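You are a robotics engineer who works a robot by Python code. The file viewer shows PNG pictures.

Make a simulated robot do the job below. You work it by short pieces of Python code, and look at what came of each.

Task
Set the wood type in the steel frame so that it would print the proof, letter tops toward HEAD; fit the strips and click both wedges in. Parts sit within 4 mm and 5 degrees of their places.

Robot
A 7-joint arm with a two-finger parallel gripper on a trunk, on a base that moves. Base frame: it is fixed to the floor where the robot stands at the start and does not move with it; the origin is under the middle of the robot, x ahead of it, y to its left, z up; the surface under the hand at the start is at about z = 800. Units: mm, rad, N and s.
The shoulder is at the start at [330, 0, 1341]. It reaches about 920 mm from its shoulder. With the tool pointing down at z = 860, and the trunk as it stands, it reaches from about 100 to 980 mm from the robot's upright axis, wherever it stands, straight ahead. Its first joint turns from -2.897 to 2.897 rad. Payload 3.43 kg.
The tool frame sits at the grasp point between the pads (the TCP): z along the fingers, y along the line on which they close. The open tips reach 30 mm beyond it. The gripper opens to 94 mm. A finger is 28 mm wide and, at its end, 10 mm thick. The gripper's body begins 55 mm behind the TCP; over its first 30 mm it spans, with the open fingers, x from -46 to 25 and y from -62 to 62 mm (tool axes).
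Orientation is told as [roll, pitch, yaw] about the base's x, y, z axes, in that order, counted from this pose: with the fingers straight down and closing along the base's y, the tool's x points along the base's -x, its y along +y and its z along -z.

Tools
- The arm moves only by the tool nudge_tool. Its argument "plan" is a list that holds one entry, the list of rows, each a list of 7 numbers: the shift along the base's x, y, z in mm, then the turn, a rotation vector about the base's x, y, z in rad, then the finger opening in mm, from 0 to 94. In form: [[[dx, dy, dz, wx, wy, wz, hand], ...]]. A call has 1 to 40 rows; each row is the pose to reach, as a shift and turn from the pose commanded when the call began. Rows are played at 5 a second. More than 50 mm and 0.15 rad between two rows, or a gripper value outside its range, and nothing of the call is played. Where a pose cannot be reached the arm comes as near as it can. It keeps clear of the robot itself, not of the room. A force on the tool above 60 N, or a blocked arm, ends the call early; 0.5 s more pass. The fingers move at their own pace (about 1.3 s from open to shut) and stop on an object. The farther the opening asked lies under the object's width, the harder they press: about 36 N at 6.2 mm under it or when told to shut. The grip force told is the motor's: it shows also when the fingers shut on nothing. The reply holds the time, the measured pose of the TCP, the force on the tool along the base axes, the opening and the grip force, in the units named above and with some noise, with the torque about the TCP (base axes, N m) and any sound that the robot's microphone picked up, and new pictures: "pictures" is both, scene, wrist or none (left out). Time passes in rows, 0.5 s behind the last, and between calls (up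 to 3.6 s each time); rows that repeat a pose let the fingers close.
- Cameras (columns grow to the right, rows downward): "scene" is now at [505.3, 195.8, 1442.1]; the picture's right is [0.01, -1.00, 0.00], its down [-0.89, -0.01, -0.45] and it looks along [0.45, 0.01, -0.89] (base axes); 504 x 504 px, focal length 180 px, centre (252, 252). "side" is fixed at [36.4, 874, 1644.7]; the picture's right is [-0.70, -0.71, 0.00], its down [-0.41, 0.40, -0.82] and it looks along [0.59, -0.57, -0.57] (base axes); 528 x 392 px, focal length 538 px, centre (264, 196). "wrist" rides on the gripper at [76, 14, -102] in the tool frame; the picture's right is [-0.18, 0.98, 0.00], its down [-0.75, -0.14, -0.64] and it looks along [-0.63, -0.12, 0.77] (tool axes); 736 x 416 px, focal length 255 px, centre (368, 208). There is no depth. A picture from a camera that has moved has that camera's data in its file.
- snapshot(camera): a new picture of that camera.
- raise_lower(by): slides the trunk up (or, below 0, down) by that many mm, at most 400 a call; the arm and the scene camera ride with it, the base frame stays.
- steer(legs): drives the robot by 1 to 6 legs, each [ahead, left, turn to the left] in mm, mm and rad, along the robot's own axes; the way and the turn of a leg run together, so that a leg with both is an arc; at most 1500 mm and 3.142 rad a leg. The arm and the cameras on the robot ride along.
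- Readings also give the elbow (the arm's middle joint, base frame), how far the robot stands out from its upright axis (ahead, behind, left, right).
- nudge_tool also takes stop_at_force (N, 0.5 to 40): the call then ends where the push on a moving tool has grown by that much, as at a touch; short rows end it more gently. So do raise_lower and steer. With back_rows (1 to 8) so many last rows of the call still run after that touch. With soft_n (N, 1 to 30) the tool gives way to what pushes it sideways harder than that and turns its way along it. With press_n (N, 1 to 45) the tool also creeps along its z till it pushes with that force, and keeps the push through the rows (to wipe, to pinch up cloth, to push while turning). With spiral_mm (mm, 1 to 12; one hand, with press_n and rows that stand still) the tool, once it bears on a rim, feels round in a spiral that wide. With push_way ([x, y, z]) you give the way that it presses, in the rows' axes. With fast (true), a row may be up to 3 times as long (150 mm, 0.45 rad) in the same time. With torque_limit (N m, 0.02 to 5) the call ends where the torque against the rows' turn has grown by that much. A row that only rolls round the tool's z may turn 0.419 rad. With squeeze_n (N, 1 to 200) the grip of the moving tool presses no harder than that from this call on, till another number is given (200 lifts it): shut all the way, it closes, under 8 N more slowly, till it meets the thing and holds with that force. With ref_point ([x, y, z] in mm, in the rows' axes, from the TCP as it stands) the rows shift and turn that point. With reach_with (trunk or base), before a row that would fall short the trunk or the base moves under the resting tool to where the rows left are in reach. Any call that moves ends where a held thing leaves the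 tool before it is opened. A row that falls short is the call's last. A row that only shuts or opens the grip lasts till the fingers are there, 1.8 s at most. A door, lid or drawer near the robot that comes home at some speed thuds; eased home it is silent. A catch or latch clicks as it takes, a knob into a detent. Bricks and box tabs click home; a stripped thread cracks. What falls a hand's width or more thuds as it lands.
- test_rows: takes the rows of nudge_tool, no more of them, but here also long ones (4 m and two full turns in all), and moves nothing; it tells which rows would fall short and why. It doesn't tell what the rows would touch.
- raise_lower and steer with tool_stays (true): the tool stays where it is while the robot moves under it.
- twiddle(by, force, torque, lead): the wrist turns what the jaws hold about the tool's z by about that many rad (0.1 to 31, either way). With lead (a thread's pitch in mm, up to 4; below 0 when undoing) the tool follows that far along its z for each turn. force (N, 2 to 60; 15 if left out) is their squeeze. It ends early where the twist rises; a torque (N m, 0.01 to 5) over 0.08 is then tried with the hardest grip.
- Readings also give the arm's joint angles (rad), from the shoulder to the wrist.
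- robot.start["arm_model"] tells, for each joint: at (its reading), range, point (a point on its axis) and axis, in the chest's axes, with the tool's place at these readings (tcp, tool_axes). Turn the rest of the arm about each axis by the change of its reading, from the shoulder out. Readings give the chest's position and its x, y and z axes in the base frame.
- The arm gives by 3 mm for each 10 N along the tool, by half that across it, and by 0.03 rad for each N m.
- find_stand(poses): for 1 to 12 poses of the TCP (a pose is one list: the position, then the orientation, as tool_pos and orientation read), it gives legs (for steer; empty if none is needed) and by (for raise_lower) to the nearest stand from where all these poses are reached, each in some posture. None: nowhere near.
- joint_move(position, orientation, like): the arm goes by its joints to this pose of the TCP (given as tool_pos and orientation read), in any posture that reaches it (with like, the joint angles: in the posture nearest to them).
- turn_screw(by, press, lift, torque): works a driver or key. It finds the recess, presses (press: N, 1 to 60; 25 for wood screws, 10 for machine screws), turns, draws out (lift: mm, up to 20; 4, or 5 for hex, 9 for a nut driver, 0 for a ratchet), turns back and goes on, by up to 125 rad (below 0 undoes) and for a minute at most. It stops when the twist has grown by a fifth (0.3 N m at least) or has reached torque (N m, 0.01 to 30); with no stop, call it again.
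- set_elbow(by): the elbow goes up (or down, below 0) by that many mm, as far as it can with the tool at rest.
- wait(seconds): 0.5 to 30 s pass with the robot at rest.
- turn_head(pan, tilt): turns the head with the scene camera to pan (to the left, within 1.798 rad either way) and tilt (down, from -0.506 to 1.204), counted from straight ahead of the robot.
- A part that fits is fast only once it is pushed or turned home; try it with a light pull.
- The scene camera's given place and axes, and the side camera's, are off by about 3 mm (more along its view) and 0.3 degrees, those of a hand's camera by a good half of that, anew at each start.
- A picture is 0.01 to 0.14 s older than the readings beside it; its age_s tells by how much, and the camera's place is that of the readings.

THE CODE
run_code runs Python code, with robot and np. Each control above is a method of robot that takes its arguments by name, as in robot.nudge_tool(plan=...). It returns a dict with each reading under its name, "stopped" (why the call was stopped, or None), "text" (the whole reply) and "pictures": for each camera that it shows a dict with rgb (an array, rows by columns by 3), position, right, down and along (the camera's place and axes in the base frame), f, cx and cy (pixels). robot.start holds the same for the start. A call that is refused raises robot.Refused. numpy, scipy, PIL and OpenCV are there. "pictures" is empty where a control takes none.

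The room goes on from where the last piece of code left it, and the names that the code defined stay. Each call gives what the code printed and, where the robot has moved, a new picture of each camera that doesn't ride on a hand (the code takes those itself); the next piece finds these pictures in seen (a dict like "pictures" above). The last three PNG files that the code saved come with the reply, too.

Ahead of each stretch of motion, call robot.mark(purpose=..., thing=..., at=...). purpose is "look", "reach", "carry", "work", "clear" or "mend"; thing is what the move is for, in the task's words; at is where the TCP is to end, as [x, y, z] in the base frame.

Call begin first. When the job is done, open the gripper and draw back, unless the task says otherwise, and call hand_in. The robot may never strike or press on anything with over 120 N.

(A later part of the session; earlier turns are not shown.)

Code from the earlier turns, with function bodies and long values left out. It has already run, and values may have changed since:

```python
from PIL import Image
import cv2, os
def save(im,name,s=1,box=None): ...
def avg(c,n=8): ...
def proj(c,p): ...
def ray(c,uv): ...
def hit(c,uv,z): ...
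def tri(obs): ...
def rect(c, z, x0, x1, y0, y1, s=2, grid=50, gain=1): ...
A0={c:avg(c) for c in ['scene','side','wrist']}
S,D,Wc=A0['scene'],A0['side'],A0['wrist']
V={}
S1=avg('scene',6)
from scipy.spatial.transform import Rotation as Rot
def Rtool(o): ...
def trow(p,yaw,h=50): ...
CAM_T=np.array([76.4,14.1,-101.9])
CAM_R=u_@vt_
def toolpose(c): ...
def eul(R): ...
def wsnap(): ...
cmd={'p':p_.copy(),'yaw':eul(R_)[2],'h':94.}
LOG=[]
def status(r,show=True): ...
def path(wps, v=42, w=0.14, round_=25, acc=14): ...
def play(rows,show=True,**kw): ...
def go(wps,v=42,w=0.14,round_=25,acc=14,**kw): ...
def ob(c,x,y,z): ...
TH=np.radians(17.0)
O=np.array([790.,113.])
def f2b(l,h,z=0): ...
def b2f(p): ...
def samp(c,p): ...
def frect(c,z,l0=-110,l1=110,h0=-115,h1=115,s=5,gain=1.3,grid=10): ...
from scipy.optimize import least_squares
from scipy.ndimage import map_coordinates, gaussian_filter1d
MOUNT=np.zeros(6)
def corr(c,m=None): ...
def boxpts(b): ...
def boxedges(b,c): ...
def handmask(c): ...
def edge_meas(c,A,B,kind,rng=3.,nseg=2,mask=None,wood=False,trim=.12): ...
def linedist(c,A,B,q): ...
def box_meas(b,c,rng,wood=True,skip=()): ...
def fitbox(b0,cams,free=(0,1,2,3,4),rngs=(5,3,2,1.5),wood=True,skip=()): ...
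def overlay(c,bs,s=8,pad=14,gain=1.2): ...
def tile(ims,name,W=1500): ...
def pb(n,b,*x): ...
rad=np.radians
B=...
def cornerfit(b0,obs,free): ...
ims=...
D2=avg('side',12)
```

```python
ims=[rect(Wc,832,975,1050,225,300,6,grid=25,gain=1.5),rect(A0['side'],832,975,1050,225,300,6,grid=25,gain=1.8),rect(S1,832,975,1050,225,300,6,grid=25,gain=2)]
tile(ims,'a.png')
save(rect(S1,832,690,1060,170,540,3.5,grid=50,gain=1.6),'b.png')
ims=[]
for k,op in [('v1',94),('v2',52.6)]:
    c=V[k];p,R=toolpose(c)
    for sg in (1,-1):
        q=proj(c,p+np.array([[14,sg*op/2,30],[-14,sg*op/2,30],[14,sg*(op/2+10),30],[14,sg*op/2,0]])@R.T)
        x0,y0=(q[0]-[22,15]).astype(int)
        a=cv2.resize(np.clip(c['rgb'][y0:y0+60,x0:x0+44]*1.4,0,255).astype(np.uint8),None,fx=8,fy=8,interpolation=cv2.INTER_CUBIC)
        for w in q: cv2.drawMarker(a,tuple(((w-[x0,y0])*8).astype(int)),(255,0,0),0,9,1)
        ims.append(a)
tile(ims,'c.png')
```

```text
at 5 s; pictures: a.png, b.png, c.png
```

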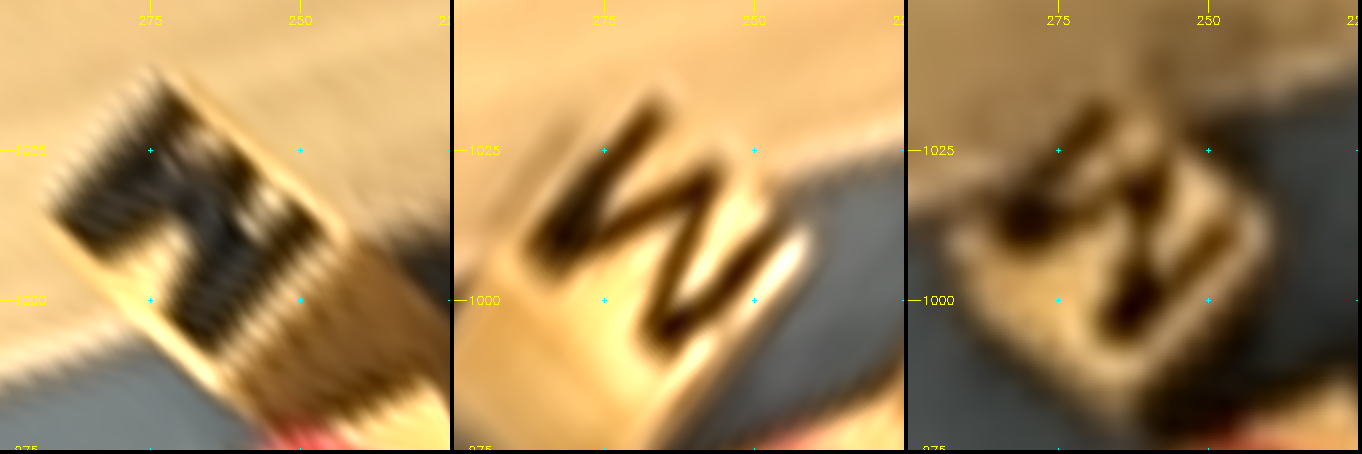

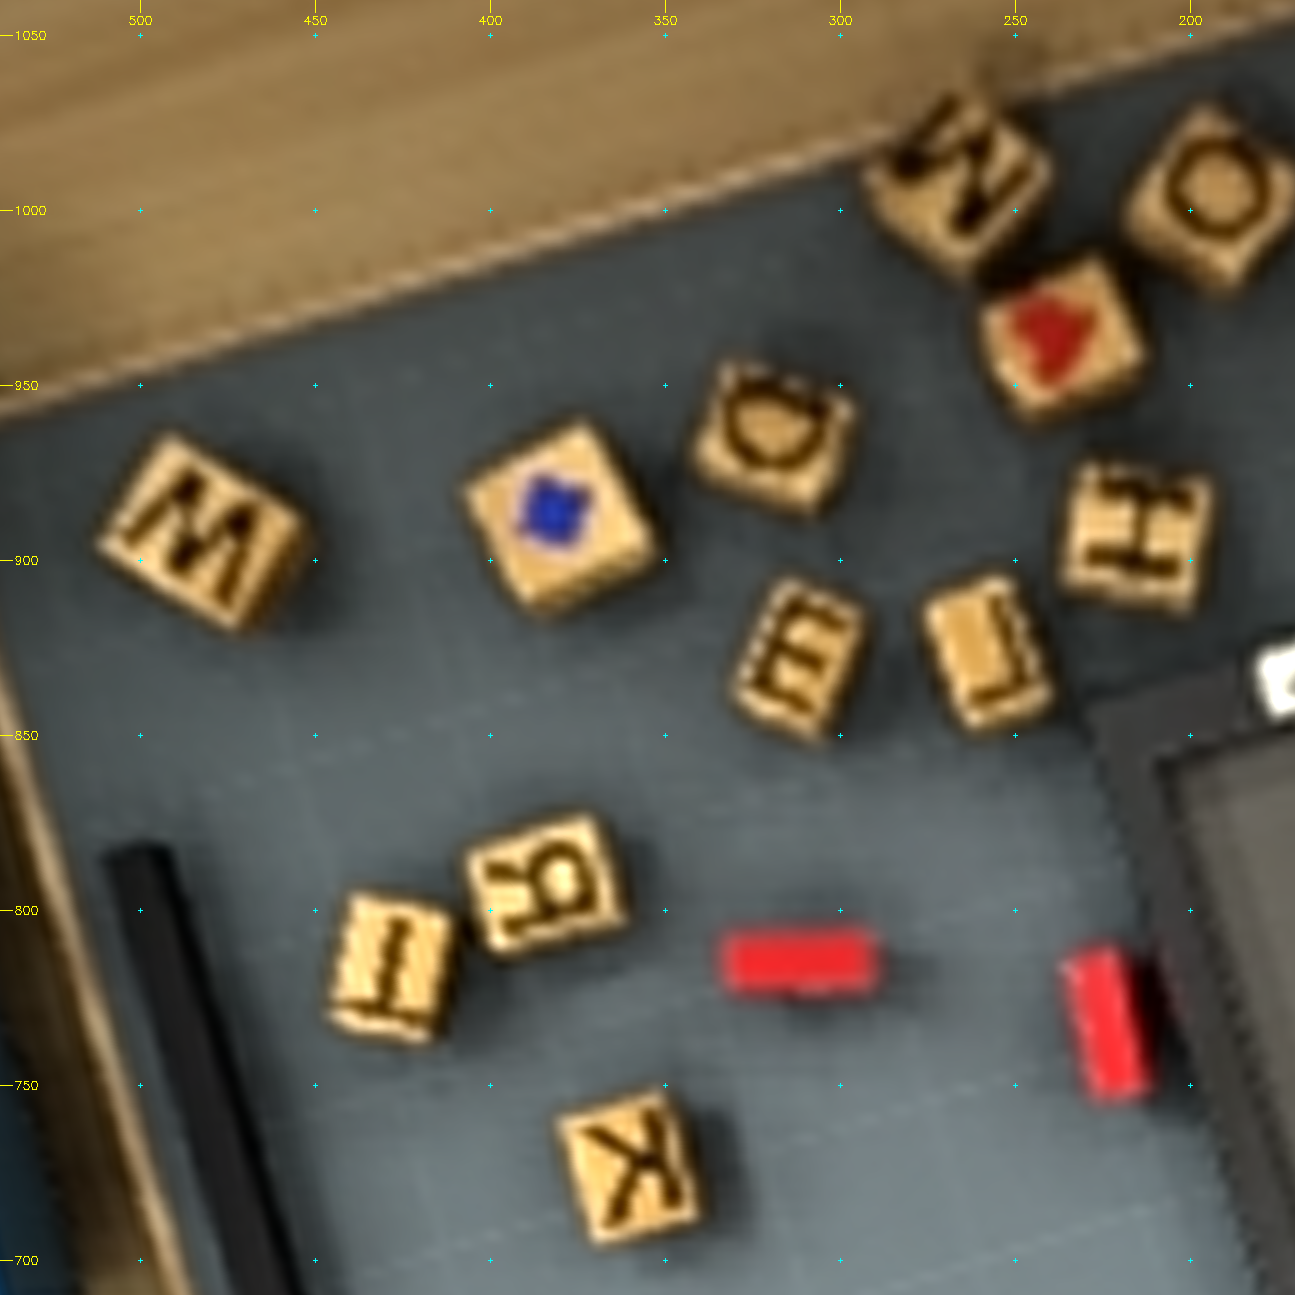

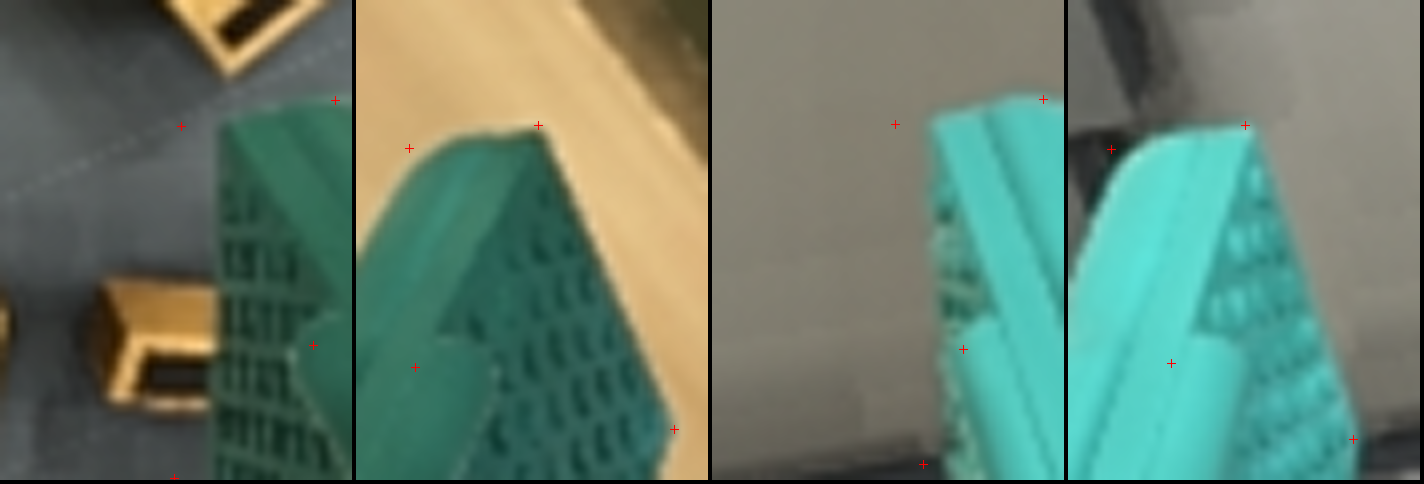

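```python
def test(wps):
    return robot.test_rows(plan=[[[float(x) for x in (*(np.array(q[:3])-cmd['p']),0,0,q[3]-cmd['yaw'],q[4])] for q in wps]])['text']
print(test([(1011,266,900,rad(51),52),(1011,266,855,rad(51),52),(1011,266,890,rad(51),52),(870,85,880,rad(-73),52),(870,85,855,rad(-73),52),(1111,-124,900,rad(-190),52),(1111,-124,855,rad(-190),52)]))
robot.mark(purpose="reach",thing="type M",at=[1011,266,855])
r=go([(1011,266,900,rad(51),52)])
V['M']=avg('wrist',8)
save(np.clip(V['M']['rgb'],0,255),'a.png',2)
save(rect(V['M'],831,880,1090,150,400,5,grid=25),'b.png')
```

```text
every row is in reach
t 9.8 stop None | p [1009.6  265.4  900.4] err [-1.4 -0.6  0.4] rpy [-0.16 -0.11 50.89] cmdyaw 51.0 | F [-0.5, 0.0, -0.2] T [0.02, -0.03, -0.03] open 52.6 grip 0.0 | q [-1.22  1.16  1.71  1.35 -1.19 -1.36 -1.09] elb [702.9, 356.9, 1185.9]
at 10 s; pictures: scene, side, a.png, b.png
```

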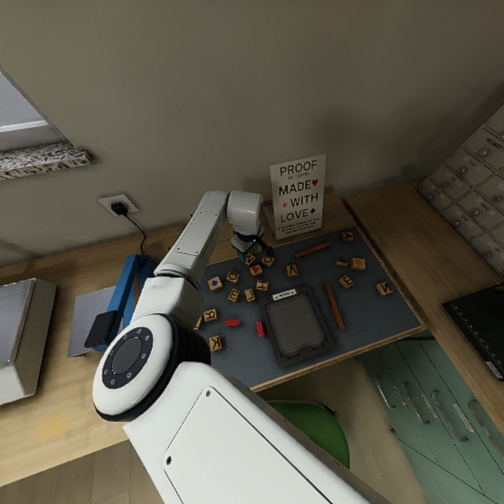

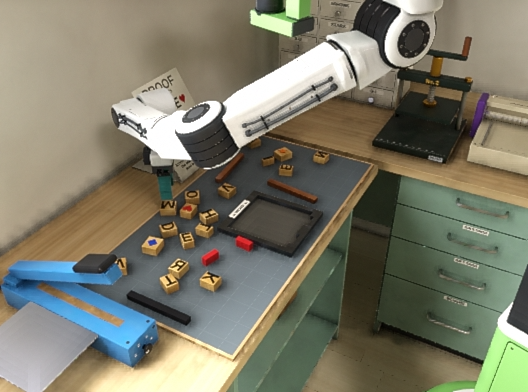

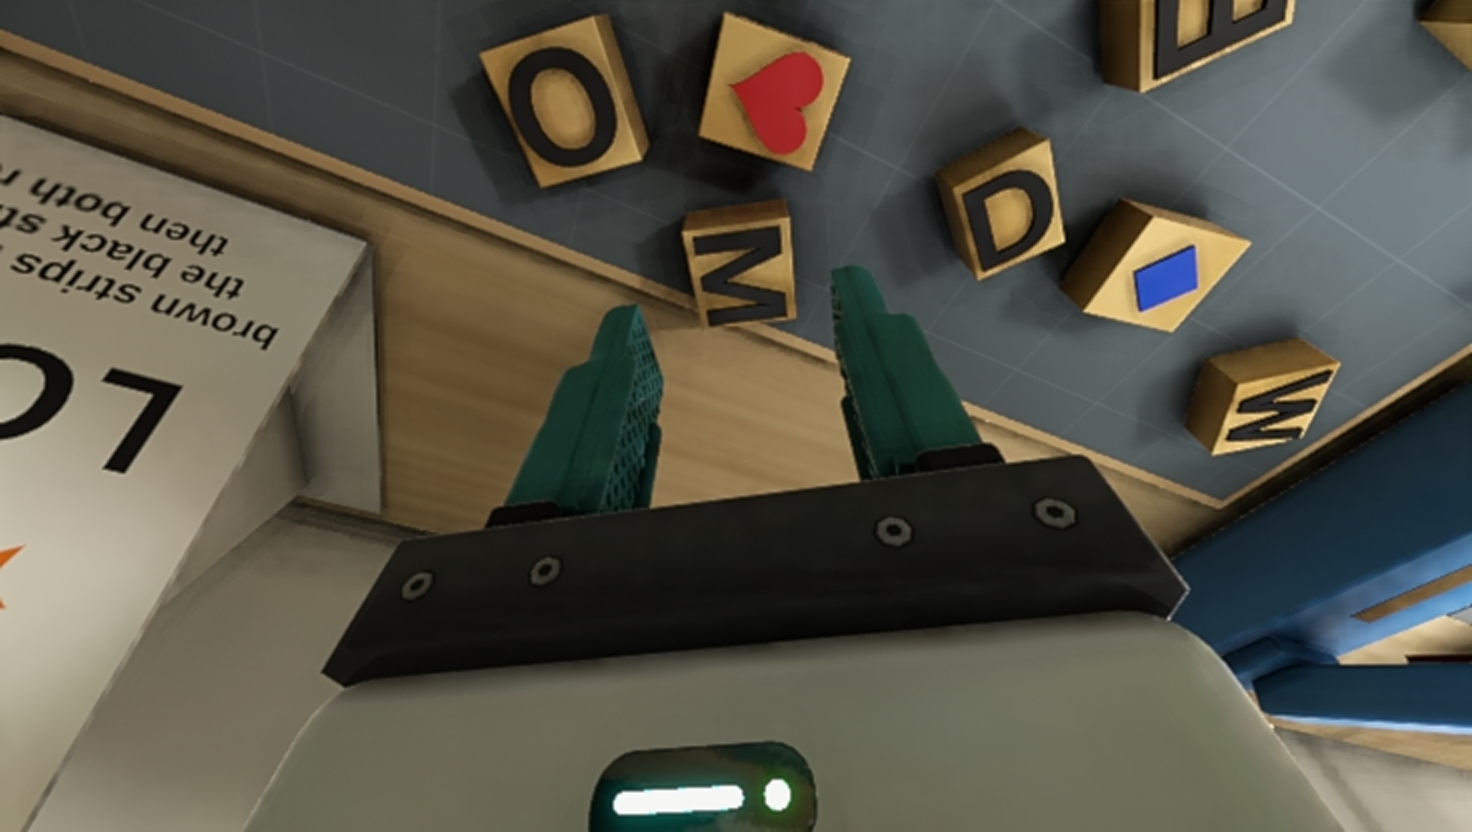

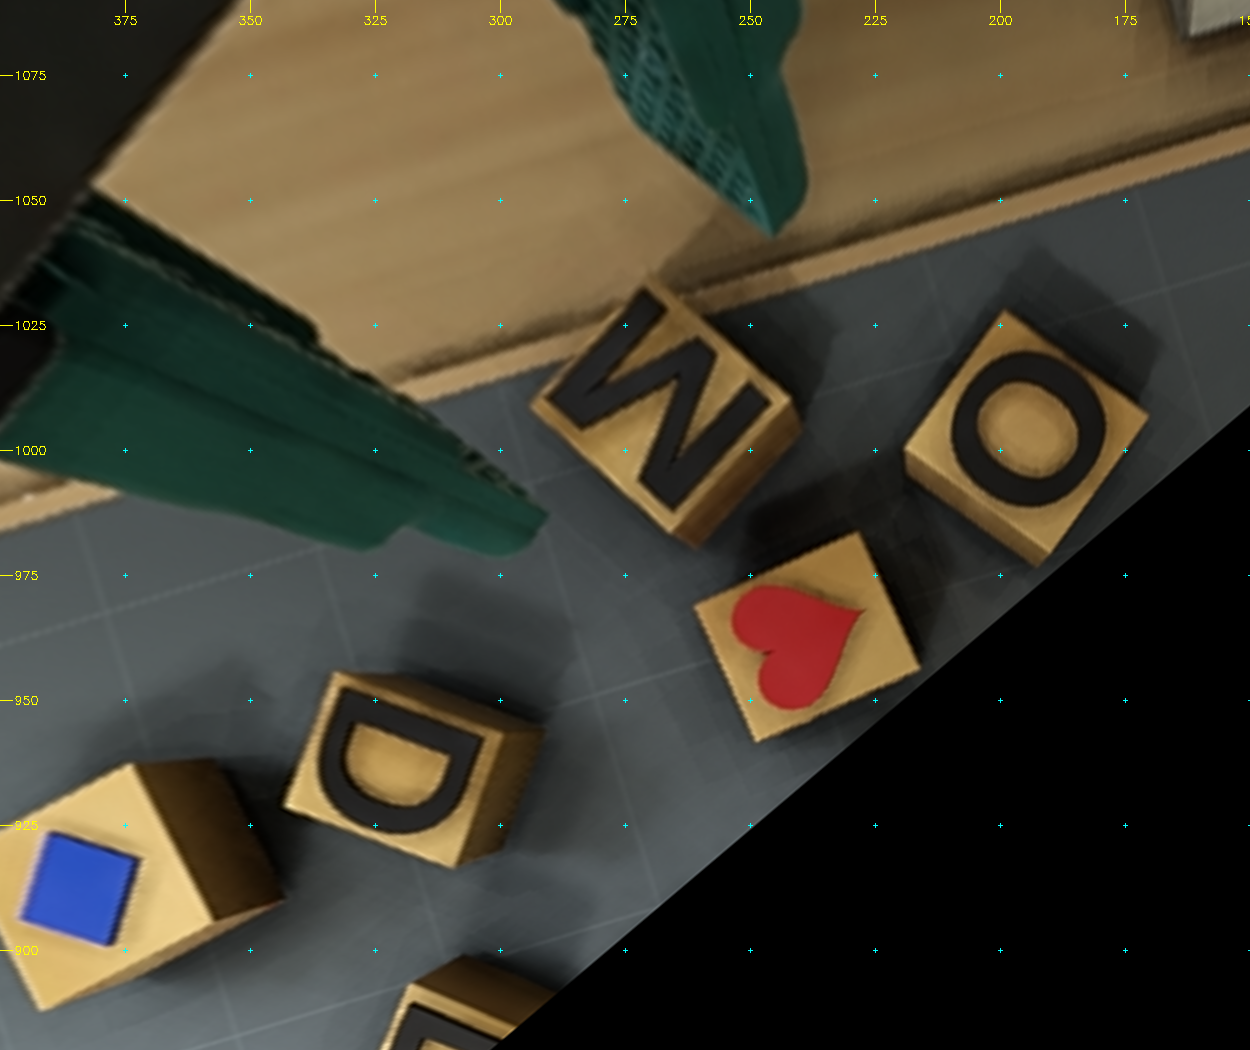

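```python
def edge_meas(c,A,B,kind,rng=3.,nseg=2,mask=None,wood=True,trim=.12,inside=None):
    a,b=proj(c,A),proj(c,B);L=np.linalg.norm(b-a)
    if L<6: return []
    t=(b-a)/L;n=np.array([-t[1],t[0]]);out=[]
    if inside is not None and (inside-a)@n>0: n=-n
    nseg=max(1,min(nseg if L<90 else int(L/35),int(L/9)))
    offs=np.arange(-rng-2,rng+2.01,.25)
    for k in range(nseg):
        f=trim+(1-2*trim)*(k+np.linspace(0,1,max(6,int(L/nseg))))/nseg
        pts=a+f[:,None]*(b-a)
        g=pts[:,None,:]+offs[None,:,None]*n
        H,W_=c['rgb'].shape[:2]
        ok=(g[...,0].min(1)>1)&(g[...,0].max(1)<W_-1)&(g[...,1].min(1)>1)&(g[...,1].max(1)<H-1)
        if mask is not None:
            ok&=~mask[np.clip(pts[:,1].astype(int),0,H-1),np.clip(pts[:,0].astype(int),0,W_-1)]
        if ok.sum()<max(4,len(ok)*.5): continue
        g=g[ok]
        v=np.stack([map_coordinates(c['rgb'][...,ch],[g[...,1]-.5,g[...,0]-.5],order=1) for ch in range(3)],-1)
        v=np.mean(v,0)
        if wood is True:
            u=(v[:,0]-v[:,2])*1.2 if kind=='sil' else v.mean(1)*1.3
            d=-gaussian_filter1d(u,2,order=1)*4
        else: d=np.linalg.norm(gaussian_filter1d(v,2,axis=0,order=1),axis=1)*4
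        sc=d*np.exp(-.5*(offs/(rng*.9))**2)
        pk=[i for i in range(1,len(d)-1) if d[i]>=d[i-1] and d[i]>=d[i+1] and abs(offs[i])<=rng]
        if not pk: continue
        i=max(pk,key=lambda i:sc[i])
        if d[i]<4: continue
        o=offs[i]+.25*.5*(d[i-1]-d[i+1])/(d[i-1]-2*d[i]+d[i+1]-1e-9)
        out.append((pts[ok].mean(0)+o*n,min(1,d[i]/20)))
    return out
def box_meas(b,c,rng,wood=True,skip=()):
    if 'mask' not in c: c['mask']=handmask(c) if c['rgb'].shape[1]==736 else None
    P_=boxpts(b);M=[]
    for i,j,k in boxedges(b,c):
        if (i,j) in skip: continue
        ins=proj(c,P_[:4].mean(0) if (i<4 and j<4) else P_.mean(0))
        for q,w in edge_meas(c,P_[i],P_[j],k,rng,mask=c['mask'],wood=wood,inside=ins): M.append((i,j,q,w*(1 if k=='sil' else .7)))
    return M
def handmask(c):
    a=c['rgb'];m=((a[...,1]-a[...,0])>0.33*a[...,1]+4)&((a[...,1]-a[...,2])>-0.06*a[...,1]-2)&(a[...,1]>18)
    m[:110]=False
    m=cv2.morphologyEx(m.astype(np.uint8),cv2.MORPH_OPEN,np.ones((2,2),np.uint8))
    m=cv2.morphologyEx(m,cv2.MORPH_CLOSE,np.ones((7,7),np.uint8))
    cv2.fillPoly(m,[np.array([[160,340],[195,266],[548,224],[598,296],[680,416],[110,416]])],1)
    return cv2.dilate(m,np.ones((5,5),np.uint8))>0
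for c in V.values(): c.pop('mask',None)
B['M']=[1009.5,268,rad(140),39,36,811,831];B['heart']=[962.5,238.5,rad(115),29.5,36,811,831];B['O']=[1003.5,195,rad(53),33,36,811,831]
B['D']=[936,321.5,rad(70),29,36,811,831];B['dia']=[913,382,rad(118),37,36,811,831];B['W']=[908,484,rad(147),42,36,811,831]
B['E2']=[925.7,-78.4,rad(-146),24,36,811,831]
ims=[]
for n,vs in [('M',['v0','M']),('heart',['v0','M']),('O',['v1','v2','M']),('D',['M']),('dia',['M']),('W',['M']),('V',['v1','v2']),('E2',['v1']),('star',['v1']),('A',['v1'])]:
    cs=[V[k] for k in vs];B[n][5:7]=[811,831]
    b,e,k=fitbox(B[n],cs,free=(0,1,2,3,4,5,6) if len(vs)>1 else (0,1,2,3,4));B[n]=b;pb(n,b,e,k)
    ims+=[overlay(c,[b],4,6) for c in cs]
tile(ims,'a.png')
```

```text
M [1009.6  268.2] 138.3 [ 38.7  36.2 812.6 831.2] 0.29 17
heart [964.6 239.4] 114.6 [ 26.4  36.5 810.4 830.5] 0.37 17
O [1003.6  194.8] 55.1 [ 33.6  35.7 812.4 832.3] 0.58 28
D [935.9 321.4] 70.2 [ 28.8  36.  811.  831. ] 0.13 14
dia [912.2 382.7] 117.2 [ 36.8  39.  811.  831. ] 0.12 9
W [907.8 484.3] 149.4 [ 43.1  35.9 811.  831. ] 0.18 16
V [965.1 110.2] 191.9 [ 33.2  36.4 811.3 830.8] 0.39 28
E2 [924.7 -79.1] -145.7 [ 25.8  36.7 811.  831. ] 0.12 12
star [ 993.5 -137.7] 170.7 [ 42.1  36.6 811.  831. ] 0.1 9
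A [1110.3 -123.6] -95.8 [ 33.   35.6 811.  831. ] 0.11 8
at 10 s; pictures: a.png
```

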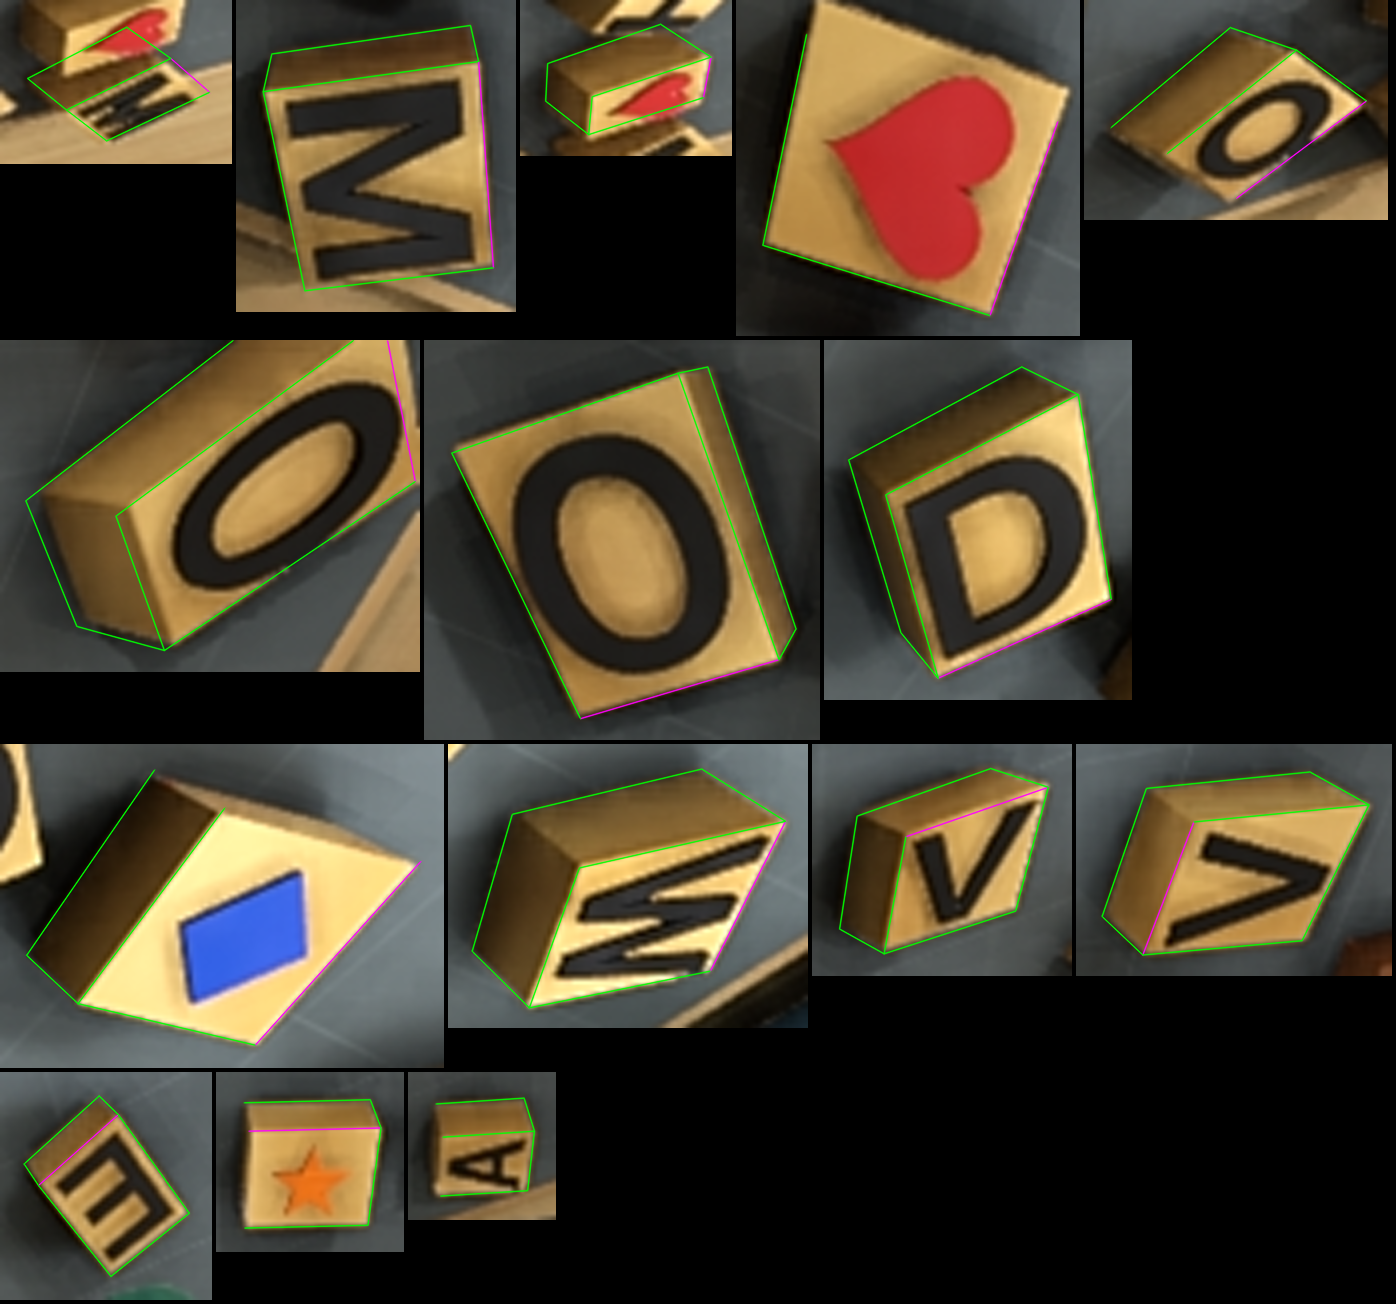

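```python
# frame params: ox,oy,th,halfw,halfh,ztop,zfloor,pocket_in,pocket_out,pocket_depth,wall_side,wall_head,wall_foot
FP=np.array([*f2b(3.0,3.0)[:2],TH,77.6,80.7,824.2,812.2,19.6,60.2,10.3,14,20,22.5])
def fsegs(F):
    ox,oy,th,a,b,zt,zf,p0,p1,pd,ws,wh,wf=F
    def P(l,h,z): return np.array([ox+h*np.cos(th)-l*np.sin(th),oy+h*np.sin(th)+l*np.cos(th),z])
    S_={'head':(P(a,b,zt),P(-a,b,zt)),'right':(P(-a,b,zt),P(-a,-b,zt)),'left':(P(a,b,zt),P(a,-b,zt)),
     'footL':(P(a,-b,zt),P(p1,-b,zt)),'footM':(P(p0,-b,zt),P(-p0,-b,zt)),'footR':(P(-a,-b,zt),P(-p1,-b,zt)),
     'pkL':(P(p0,-b-pd,zt),P(p1,-b-pd,zt)),'pkR':(P(-p0,-b-pd,zt),P(-p1,-b-pd,zt)),
     'pLo':(P(p1,-b,zt),P(p1,-b-pd,zt)),'pLi':(P(p0,-b,zt),P(p0,-b-pd,zt)),'pRi':(P(-p0,-b,zt),P(-p0,-b-pd,zt)),'pRo':(P(-p1,-b,zt),P(-p1,-b-pd,zt)),
     'oL':(P(a+ws,b+wh,zt),P(a+ws,-b-wf,zt)),'oR':(P(-a-ws,b+wh,zt),P(-a-ws,-b-wf,zt)),'oH':(P(a+ws,b+wh,zt),P(-a-ws,b+wh,zt)),'oF':(P(a+ws,-b-wf,zt),P(-a-ws,-b-wf,zt)),
     'headB':(P(a,b,zf),P(-a,b,zf)),'rightB':(P(-a,b,zf),P(-a,-b,zf)),'leftB':(P(a,b,zf),P(a,-b,zf))}
    return S_
FV={'v0':['head','left','footM','pkR','pRi','oR','oF','headB','leftB'],'v1':['head','right','oR','oH','headB'],
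    'v2':['head','right','left','footL','footM','pkL','pLo','pLi','pRi','oL','oR','oH','oF','headB','rightB']}
BV={'M':['M'],'heart':['v0','M'],'O':['v1','v2','M'],'V':['v0','v1','v2'],'s2':['v0','v1','v2']}
SK={('M','M'):[(1,2),(2,3),(3,0)][:0]}
def corrv(k,m=None):
    if 'mask' not in V[k]: V[k]['mask']=handmask(V[k])
    return corr(V[k],m)
def BA(FV,BV,rngs=(3,2,1.5,1.5),extra=None):
    global FP,MOUNT
    names=list(BV)
    for rng in rngs:
        cs={k:corrv(k) for k in set(FV)|{k for v in BV.values() for k in v}}
        S_=fsegs(FP);FM=[]
        for k,l in FV.items():
            for s in l:
                for q,w in edge_meas(cs[k],*S_[s],'x',rng,mask=cs[k]['mask'],wood=False,nseg=3): FM.append((k,s,q,w*.7))
        BM=[(n,k,i,j,q,w) for n in names for k in BV[n] for i,j,q,w in box_meas(B[n],cs[k],rng)]
        x0=np.concatenate([MOUNT,FP]+[B[n] for n in names])
        def res(x):
            m=x[:6];cc={k:corr(V[k],m) for k in cs};S_=fsegs(x[6:19]);Pn={n:boxpts(x[19+7*i:26+7*i]) for i,n in enumerate(names)}
            r=[w*linedist(cc[k],*S_[s],q) for k,s,q,w in FM]+[w*linedist(cc[k],Pn[n][i],Pn[n][j],q) for n,k,i,j,q,w in BM]
            r+=list(m[:3]/[1.7,1.7,1.7]*.3)+list(m[3:]/.003*.3)+list(.01*(x-x0))
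            ty=[i for i,n in enumerate(names) if n[0] not in 'sw' or n=='star']
            for i in ty[1:]: r+=list((x[19+7*i+4:19+7*i+7]-x[19+7*ty[0]+4:19+7*ty[0]+7])*2)
            if extra: r+=list(extra(x))
            return np.array(r)
        s=least_squares(res,x0,loss='soft_l1',f_scale=.3,x_scale=np.r_[1,1,1,.003,.003,.003,1,1,.01,[1]*10,[1,1,.02,1,1,1,1]*len(names)])
        MOUNT=s.x[:6].copy();FP=s.x[6:19].copy()
        for i,n in enumerate(names): B[n]=s.x[19+7*i:26+7*i].copy()
    print('rms',np.sqrt(np.mean(s.fun**2)).round(3),len(s.fun),'mount',MOUNT[:3].round(2),np.degrees(MOUNT[3:]).round(3))
    print('frame',FP[:2].round(2),np.degrees(FP[2]).round(2),FP[3:].round(2))
    for n in names: pb(n,B[n])
    return FM,s
B['heart'][3]=29.5;B['heart'][:2]=[962.8,238.6]
FM,s=BA(FV,BV)
import collections
d=collections.defaultdict(list)
for (k,n,q,w),r_ in zip(FM,s.fun): d[k,n].append(round(r_/w,1))
print({k:[float(x) for x in v] for k,v in d.items()})
```

```text
rms 0.231 262 mount [-1.71 -1.22 -0.16] [-0.033  0.043 -0.19 ]
frame [791.47 115.36] 17.35 [ 77.65  80.83 823.81 812.37  19.8   60.3   10.18  14.17  18.32  22.57]
M [1011.4  269. ] 138.5 [ 38.7  36.3 811.5 831.2]
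heart [964.9 239.2] 114.8 [ 29.5  36.3 811.5 831.1]
O [1005.6  195.2] 54.1 [ 34.3  36.3 811.5 831.2]
V [965.  109.2] 192.0 [ 33.1  36.3 811.6 831.2]
s2 [846.7 -20. ] 10.2 [ 16.  153.  811.4 824.2]
{('v0', 'head'): [-0.0, -1.0, -0.6], ('v0', 'left'): [0.1], ('v0', 'footM'): [-0.0, 0.1, 0.1], ('v0', 'pkR'): [-0.5, 0.3, 0.3], ('v0', 'pRi'): [0.2], ('v0', 'oR'): [-0.3, -0.1, -0.1], ('v0', 'oF'): [0.0, 0.1, 0.1, 0.2, 0.2], ('v0', 'headB'): [-0.2, -0.1, -0.0], ('v0', 'leftB'): [-0.0, -0.0], ('v1', 'head'): [-1.3, -1.7], ('v1', 'oR'): [0.7], ('v1', 'oH'): [0.4, 0.5, 0.5, -1.1], ('v1', 'headB'): [0.8, 0.8], ('v2', 'head'): [0.2, 0.2, 0.3, -1.9], ('v2', 'right'): [0.1, 0.2, 0.3], ('v2', 'left'): [-0.1, 0.0], ('v2', 'footL'): [-0.1, -0.1, -0.0], ('v2', 'footM'): [0.0, 0.0, 0.1], ('v2', 'pkL'): [-0.0, -0.1, 0.0], ('v2', 'pLo'): [-0.0], ('v2', 'pLi'): [0.0], ('v2', 'pRi'): [-0.2], ('v2', 'oR'): [0.1, 0.4, -0.5], ('v2', 'oH'): [-0.2, -0.1, -0.1, -0.0, 0.0], ('v2', 'oF'): [-0.9, -1.0, -0.7], ('v2', 'headB'): [-0.1, 0.0, 0.1, 0.1, 0.1], ('v2', 'rightB'): [-0.2, -0.2, -0.2]}
at 10 s; pictures: none, as the robot has not moved
```

```python
obsF=[]
for k,op,sg,pts in [('v1',94,1,[(14,220,122)]),('v1',94,-1,[(14,184,129),(-14,319,428)]),('v2',52.6,1,[(14,219,119)]),('v2',52.6,-1,[(14,184,127),(-14,290,433)])]:
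    c=V[k];p,R=toolpose(c);q=proj(c,p+R@np.array([14,sg*op/2,30]));o=(q-[22,15]).astype(int)
    for x,u,v in pts: obsF.append((k,op,sg,x,o+(np.array([u,v])+.5)/8))
def resF(x,mode):
    m=MOUNT.copy();m[2]=x[0];m[1]=x[3]
    if mode: m[0]=x[4]
    r=[]
    for k,op,sg,xx,uv in obsF:
        p,R=toolpose(V[k]);r+=list(proj(corr(V[k],m),p+R@np.array([np.sign(xx)*x[2],sg*(op/2+x[1]),30]))-uv)
    return np.array(r)
for mode in (0,1):
    s=least_squares(resF,[0,1,14,-1,-1],args=(mode,));print(s.x.round(2),s.fun.round(1))
print(np.mean([R.T@(t-p) for p,R,t,*_ in LOG],0))
```

```text
[ 2.81  0.28 13.54 -1.99 -1.  ] [ 0.3  0.2 -0.  -0.5 -0.3 -0.3 -0.3  0.4  0.2 -0.2 -0.   0.3]
[ 1.63  0.62 13.67 -1.88 -1.  ] [ 0.2  0.2  0.2 -0.5 -0.1 -0.3 -0.1  0.3  0.  -0.2 -0.2  0.4]
[-1.21795506 -1.07141518 -0.25266131]
at 10 s; pictures: none, as the robot has not moved
```

```python
dz=2.4-MOUNT[2];MOUNT[2]=2.4;FP[5:7]-=dz
for n in B: B[n]=np.array(B[n],float);B[n][5:7]-=dz
FM,s=BA(FV,BV,rngs=(1.5,),extra=lambda x:[(x[2]-2.4)*20])
ZM,ZT=B['M'][5],B['M'][6]
ZM,ZT=808.8,828.7
def wrap(a,ref): return a+2*np.pi*round((ref-a)/(2*np.pi))
def meas():
    p,R=toolpose(wsnap());e=eul(R);return p,wrap(e[2],cmd['yaw']),R
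def servo_err():
    p,y,R=meas();return np.r_[p-cmd['p'],y-cmd['yaw']]
def held(n,c,b0=None,free=(0,1,2,3),wood=True,rngs=(4,2.5,1.5,1.5),skip=()):
    # fit a held box in the tool's own frame (x toward camera side, y closing, z up)
    p,R=toolpose(c);cc=corr(c);T=np.diag([-1.,1,-1])@R.T   # into yaw-0 style axes: X=-tool x, Y=tool y, Z=up
    d={'rgb':c['rgb'],'f':c['f'],'cx':c['cx'],'cy':c['cy'],'position':T@(cc['position']-p)}
    for k in ['right','down','along']: d[k]=T@cc[k]
    b,e,k=fitbox(b0,[d],free=free,rngs=rngs,wood=wood,skip=skip)
    return b,e,k,d
def to_tool(b,p,yaw):
    b=np.array(b,float);c,s=np.cos(yaw),np.sin(yaw);d=b[:2]-p[:2]
    return np.r_[c*d[0]+s*d[1],-s*d[0]+c*d[1],wrap(b[2]-yaw,np.pi/2),b[3],b[4],b[5]-p[2],b[6]-p[2]]
def to_base(b,p,yaw):
    c,s=np.cos(yaw),np.sin(yaw)
    return np.r_[p[0]+c*b[0]-s*b[1],p[1]+s*b[0]+c*b[1],b[2]+yaw,b[3],b[4],b[5]+p[2],b[6]+p[2]]
def grasp_pose(n,depth=6.0,off=None):
    b=B[n];yaw=wrap(b[2]-np.pi/2,cmd['yaw'])
    if off is None: off=max(0,15.0-b[3]/2)
    # the piece sits 'off' toward the far (right-hand) edge of the pads
    return np.array([b[0]-off*np.cos(yaw),b[1]-off*np.sin(yaw),b[6]-depth+30,yaw])
def pick(n,depth=6.0,off=None,sq=15,op=None):
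    g=grasp_pose(n,depth,off);e=servo_err();t=g-e;h=cmd['h'] if op is None else op
    rows=list(path([(t[0],t[1],t[2]+14,t[3],h),(*t,h)],v=24,round_=10,acc=8))
    r=play(rows,show=True)
    if r['stopped']: return r
    r=play([[*t,0]],squeeze_n=sq)
    return r
print(grasp_pose('M'))
r=pick('M',op=48)
c=avg('wrist',8);V['Mg']=c;p,y,R=meas()
HB={}
b0=to_tool(B['M'],p,y);pb('pred',b0)
b,e,k,d=held('M',c,b0);pb('held',b,e,k);HB['M']=b
tile([overlay(d,[b],7,40)],'a.png')
```

```text
rms 0.213 263 mount [-1.72 -1.28  2.4 ] [-0.048  0.048 -0.185]
frame [791.35 115.3 ] 17.25 [ 77.59  80.73 821.33 810.06  19.82  60.18  10.17  14.25  18.51  22.52]
M [1011.4  269. ] 138.5 [ 38.7  36.3 809.  828.7]
heart [965.  239.2] 114.8 [ 29.4  36.3 809.  828.7]
O [1005.6  195.2] 54.1 [ 34.3  36.3 809.  828.7]
V [965.  109.2] 192.0 [ 33.1  36.3 809.1 828.7]
s2 [846.7 -20. ] 10.2 [ 16.  153.  808.8 821.6]
[1.01141702e+03 2.68979677e+02 8.52685427e+02 8.45631754e-01]
t 11.2 stop None | p [1013.3  268.5  860.9] err [ 0.5 -1.1  8.6] rpy [ 0.55  0.21 48.74] cmdyaw 48.56 | F [-2.2, -2.3, 21.4] T [0.35, 0.53, 0.06] open 48.6 grip 0.4 | q [-1.18  1.11  1.73  1.23 -1.18 -1.3  -1.  ] elb [714.1, 345.8, 1171.8]
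t 14.2 stop None | p [1012.6  269.7  852.8] err [-0.2  0.1  0.5] rpy [ 0.05  0.11 48.5 ] cmdyaw 48.56 | F [0.5, 0.7, 0.2] T [0.02, 0.01, 0.01] open 0.1 grip 24.9 | q [-1.18  1.1   1.73  1.22 -1.17 -1.28 -0.99] elb [708.8, 340.1, 1167.0]
pred [-1.3  0.4] 89.9 [ 38.7  36.3 -43.8 -24.2]
held [-1.3  0.4] 89.9 [ 38.7  36.3 -43.8 -24.2] 0.0 0
at 14 s; pictures: scene, side, a.png
```

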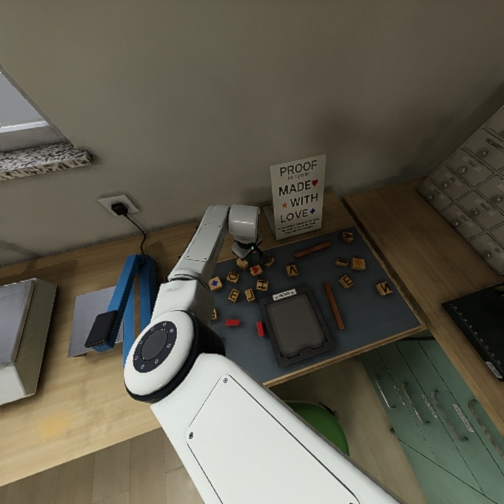

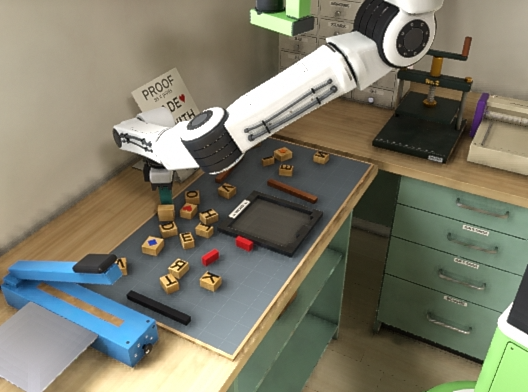

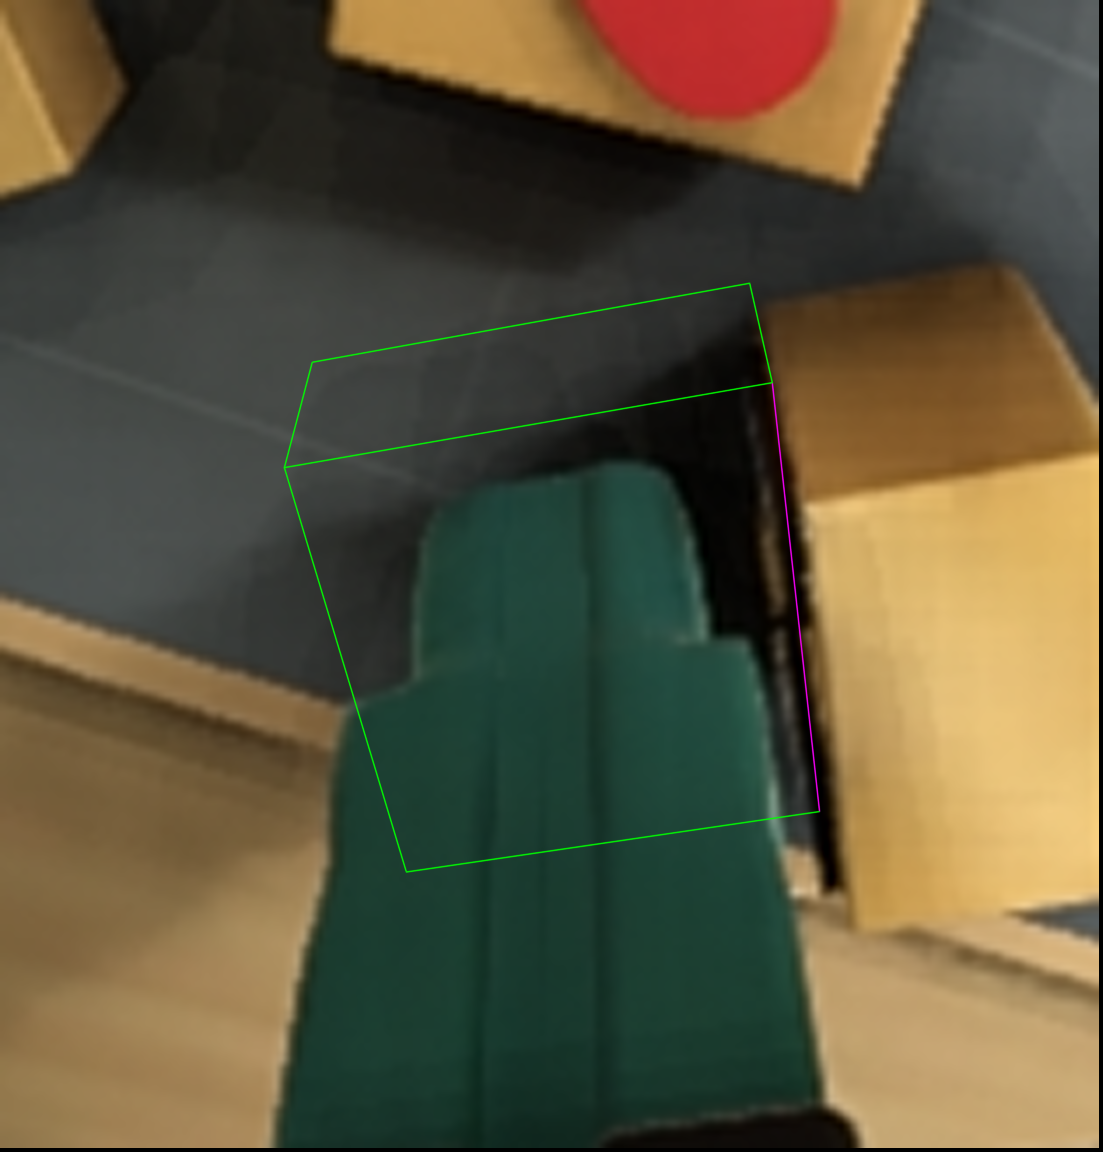

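```python
save(np.clip(V['Mg']['rgb']*1.3,0,255),'a.png',2)
D3=avg('side',10);S3=avg('scene',10)
tile([cv2.resize(np.clip(x['rgb'][170:260,130:230]*1.4,0,255).astype(np.uint8),None,fx=7,fy=7,interpolation=cv2.INTER_CUBIC) for x in (D2,D3)]+[cv2.resize(np.clip(x['rgb'][230:310,200:300]*1.6,0,255).astype(np.uint8),None,fx=7,fy=7,interpolation=cv2.INTER_CUBIC) for x in (S1,S3)],'b.png')
sv=dict(cmd);cmd.update(p=np.array([1011,266,900.]),yaw=rad(51),h=52.)
t=np.r_[sv['p'],sv['yaw']]
print(path([(t[0],t[1],t[2]+14,t[3],48),(*t,48)],v=24,round_=10,acc=8).round(2))
cmd.update(sv);print(cmd)
print(r['text'])
```

```text
[[1.01125e+03 2.66500e+02 8.95370e+02 8.80000e-01 5.14500e+01]
 [1.01186e+03 2.67710e+02 8.84140e+02 8.70000e-01 5.01200e+01]
 [1.01271e+03 2.69370e+02 8.66940e+02 8.50000e-01 4.82900e+01]
 [1.01284e+03 2.69630e+02 8.56300e+02 8.50000e-01 4.80000e+01]
 [1.01284e+03 2.69630e+02 8.52300e+02 8.50000e-01 4.80000e+01]]
{'p': array([1012.83741432,  269.6282664 ,  852.30215082]), 'yaw': np.float64(0.8475911876807626), 'h': np.float64(0.0)}
clock: 14.2
tool_pos: [1013.6, 268.1, 852.9]
orientation: [0.002, 0.001, 0.847]
wrist_force: [0.5, 0.7, 0.2]
mean force: [-1.5, -1.61, 14.52]
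wrist_torque: [0.02, 0.01, 0.01]
opening: 0.1
finger_force: 24.9
joint angles: [-1.18, 1.1, 1.733, 1.218, -1.168, -1.278, -0.99]
elbow: [708.8, 340.1, 1167.0]
joints allow a turn about the tool's z of: [4.014, -2.443]
trunk travel left (down, up): [-536.0, 74.0]
robot x, y, heading: [219.6, 53.3, 0.001]
stands out: [845.0, 450.0, 371.0, 323.0]
chest position: [550.3, 54.7, 1343.3]
chest axes: [[1.0, -0.0031, -0.0002], [0.0031, 1.0, -0.0001], [0.0002, 0.0001, 1.0]]
head pan, tilt: [0.012, 1.1]
at 14 s; pictures: a.png, b.png
```

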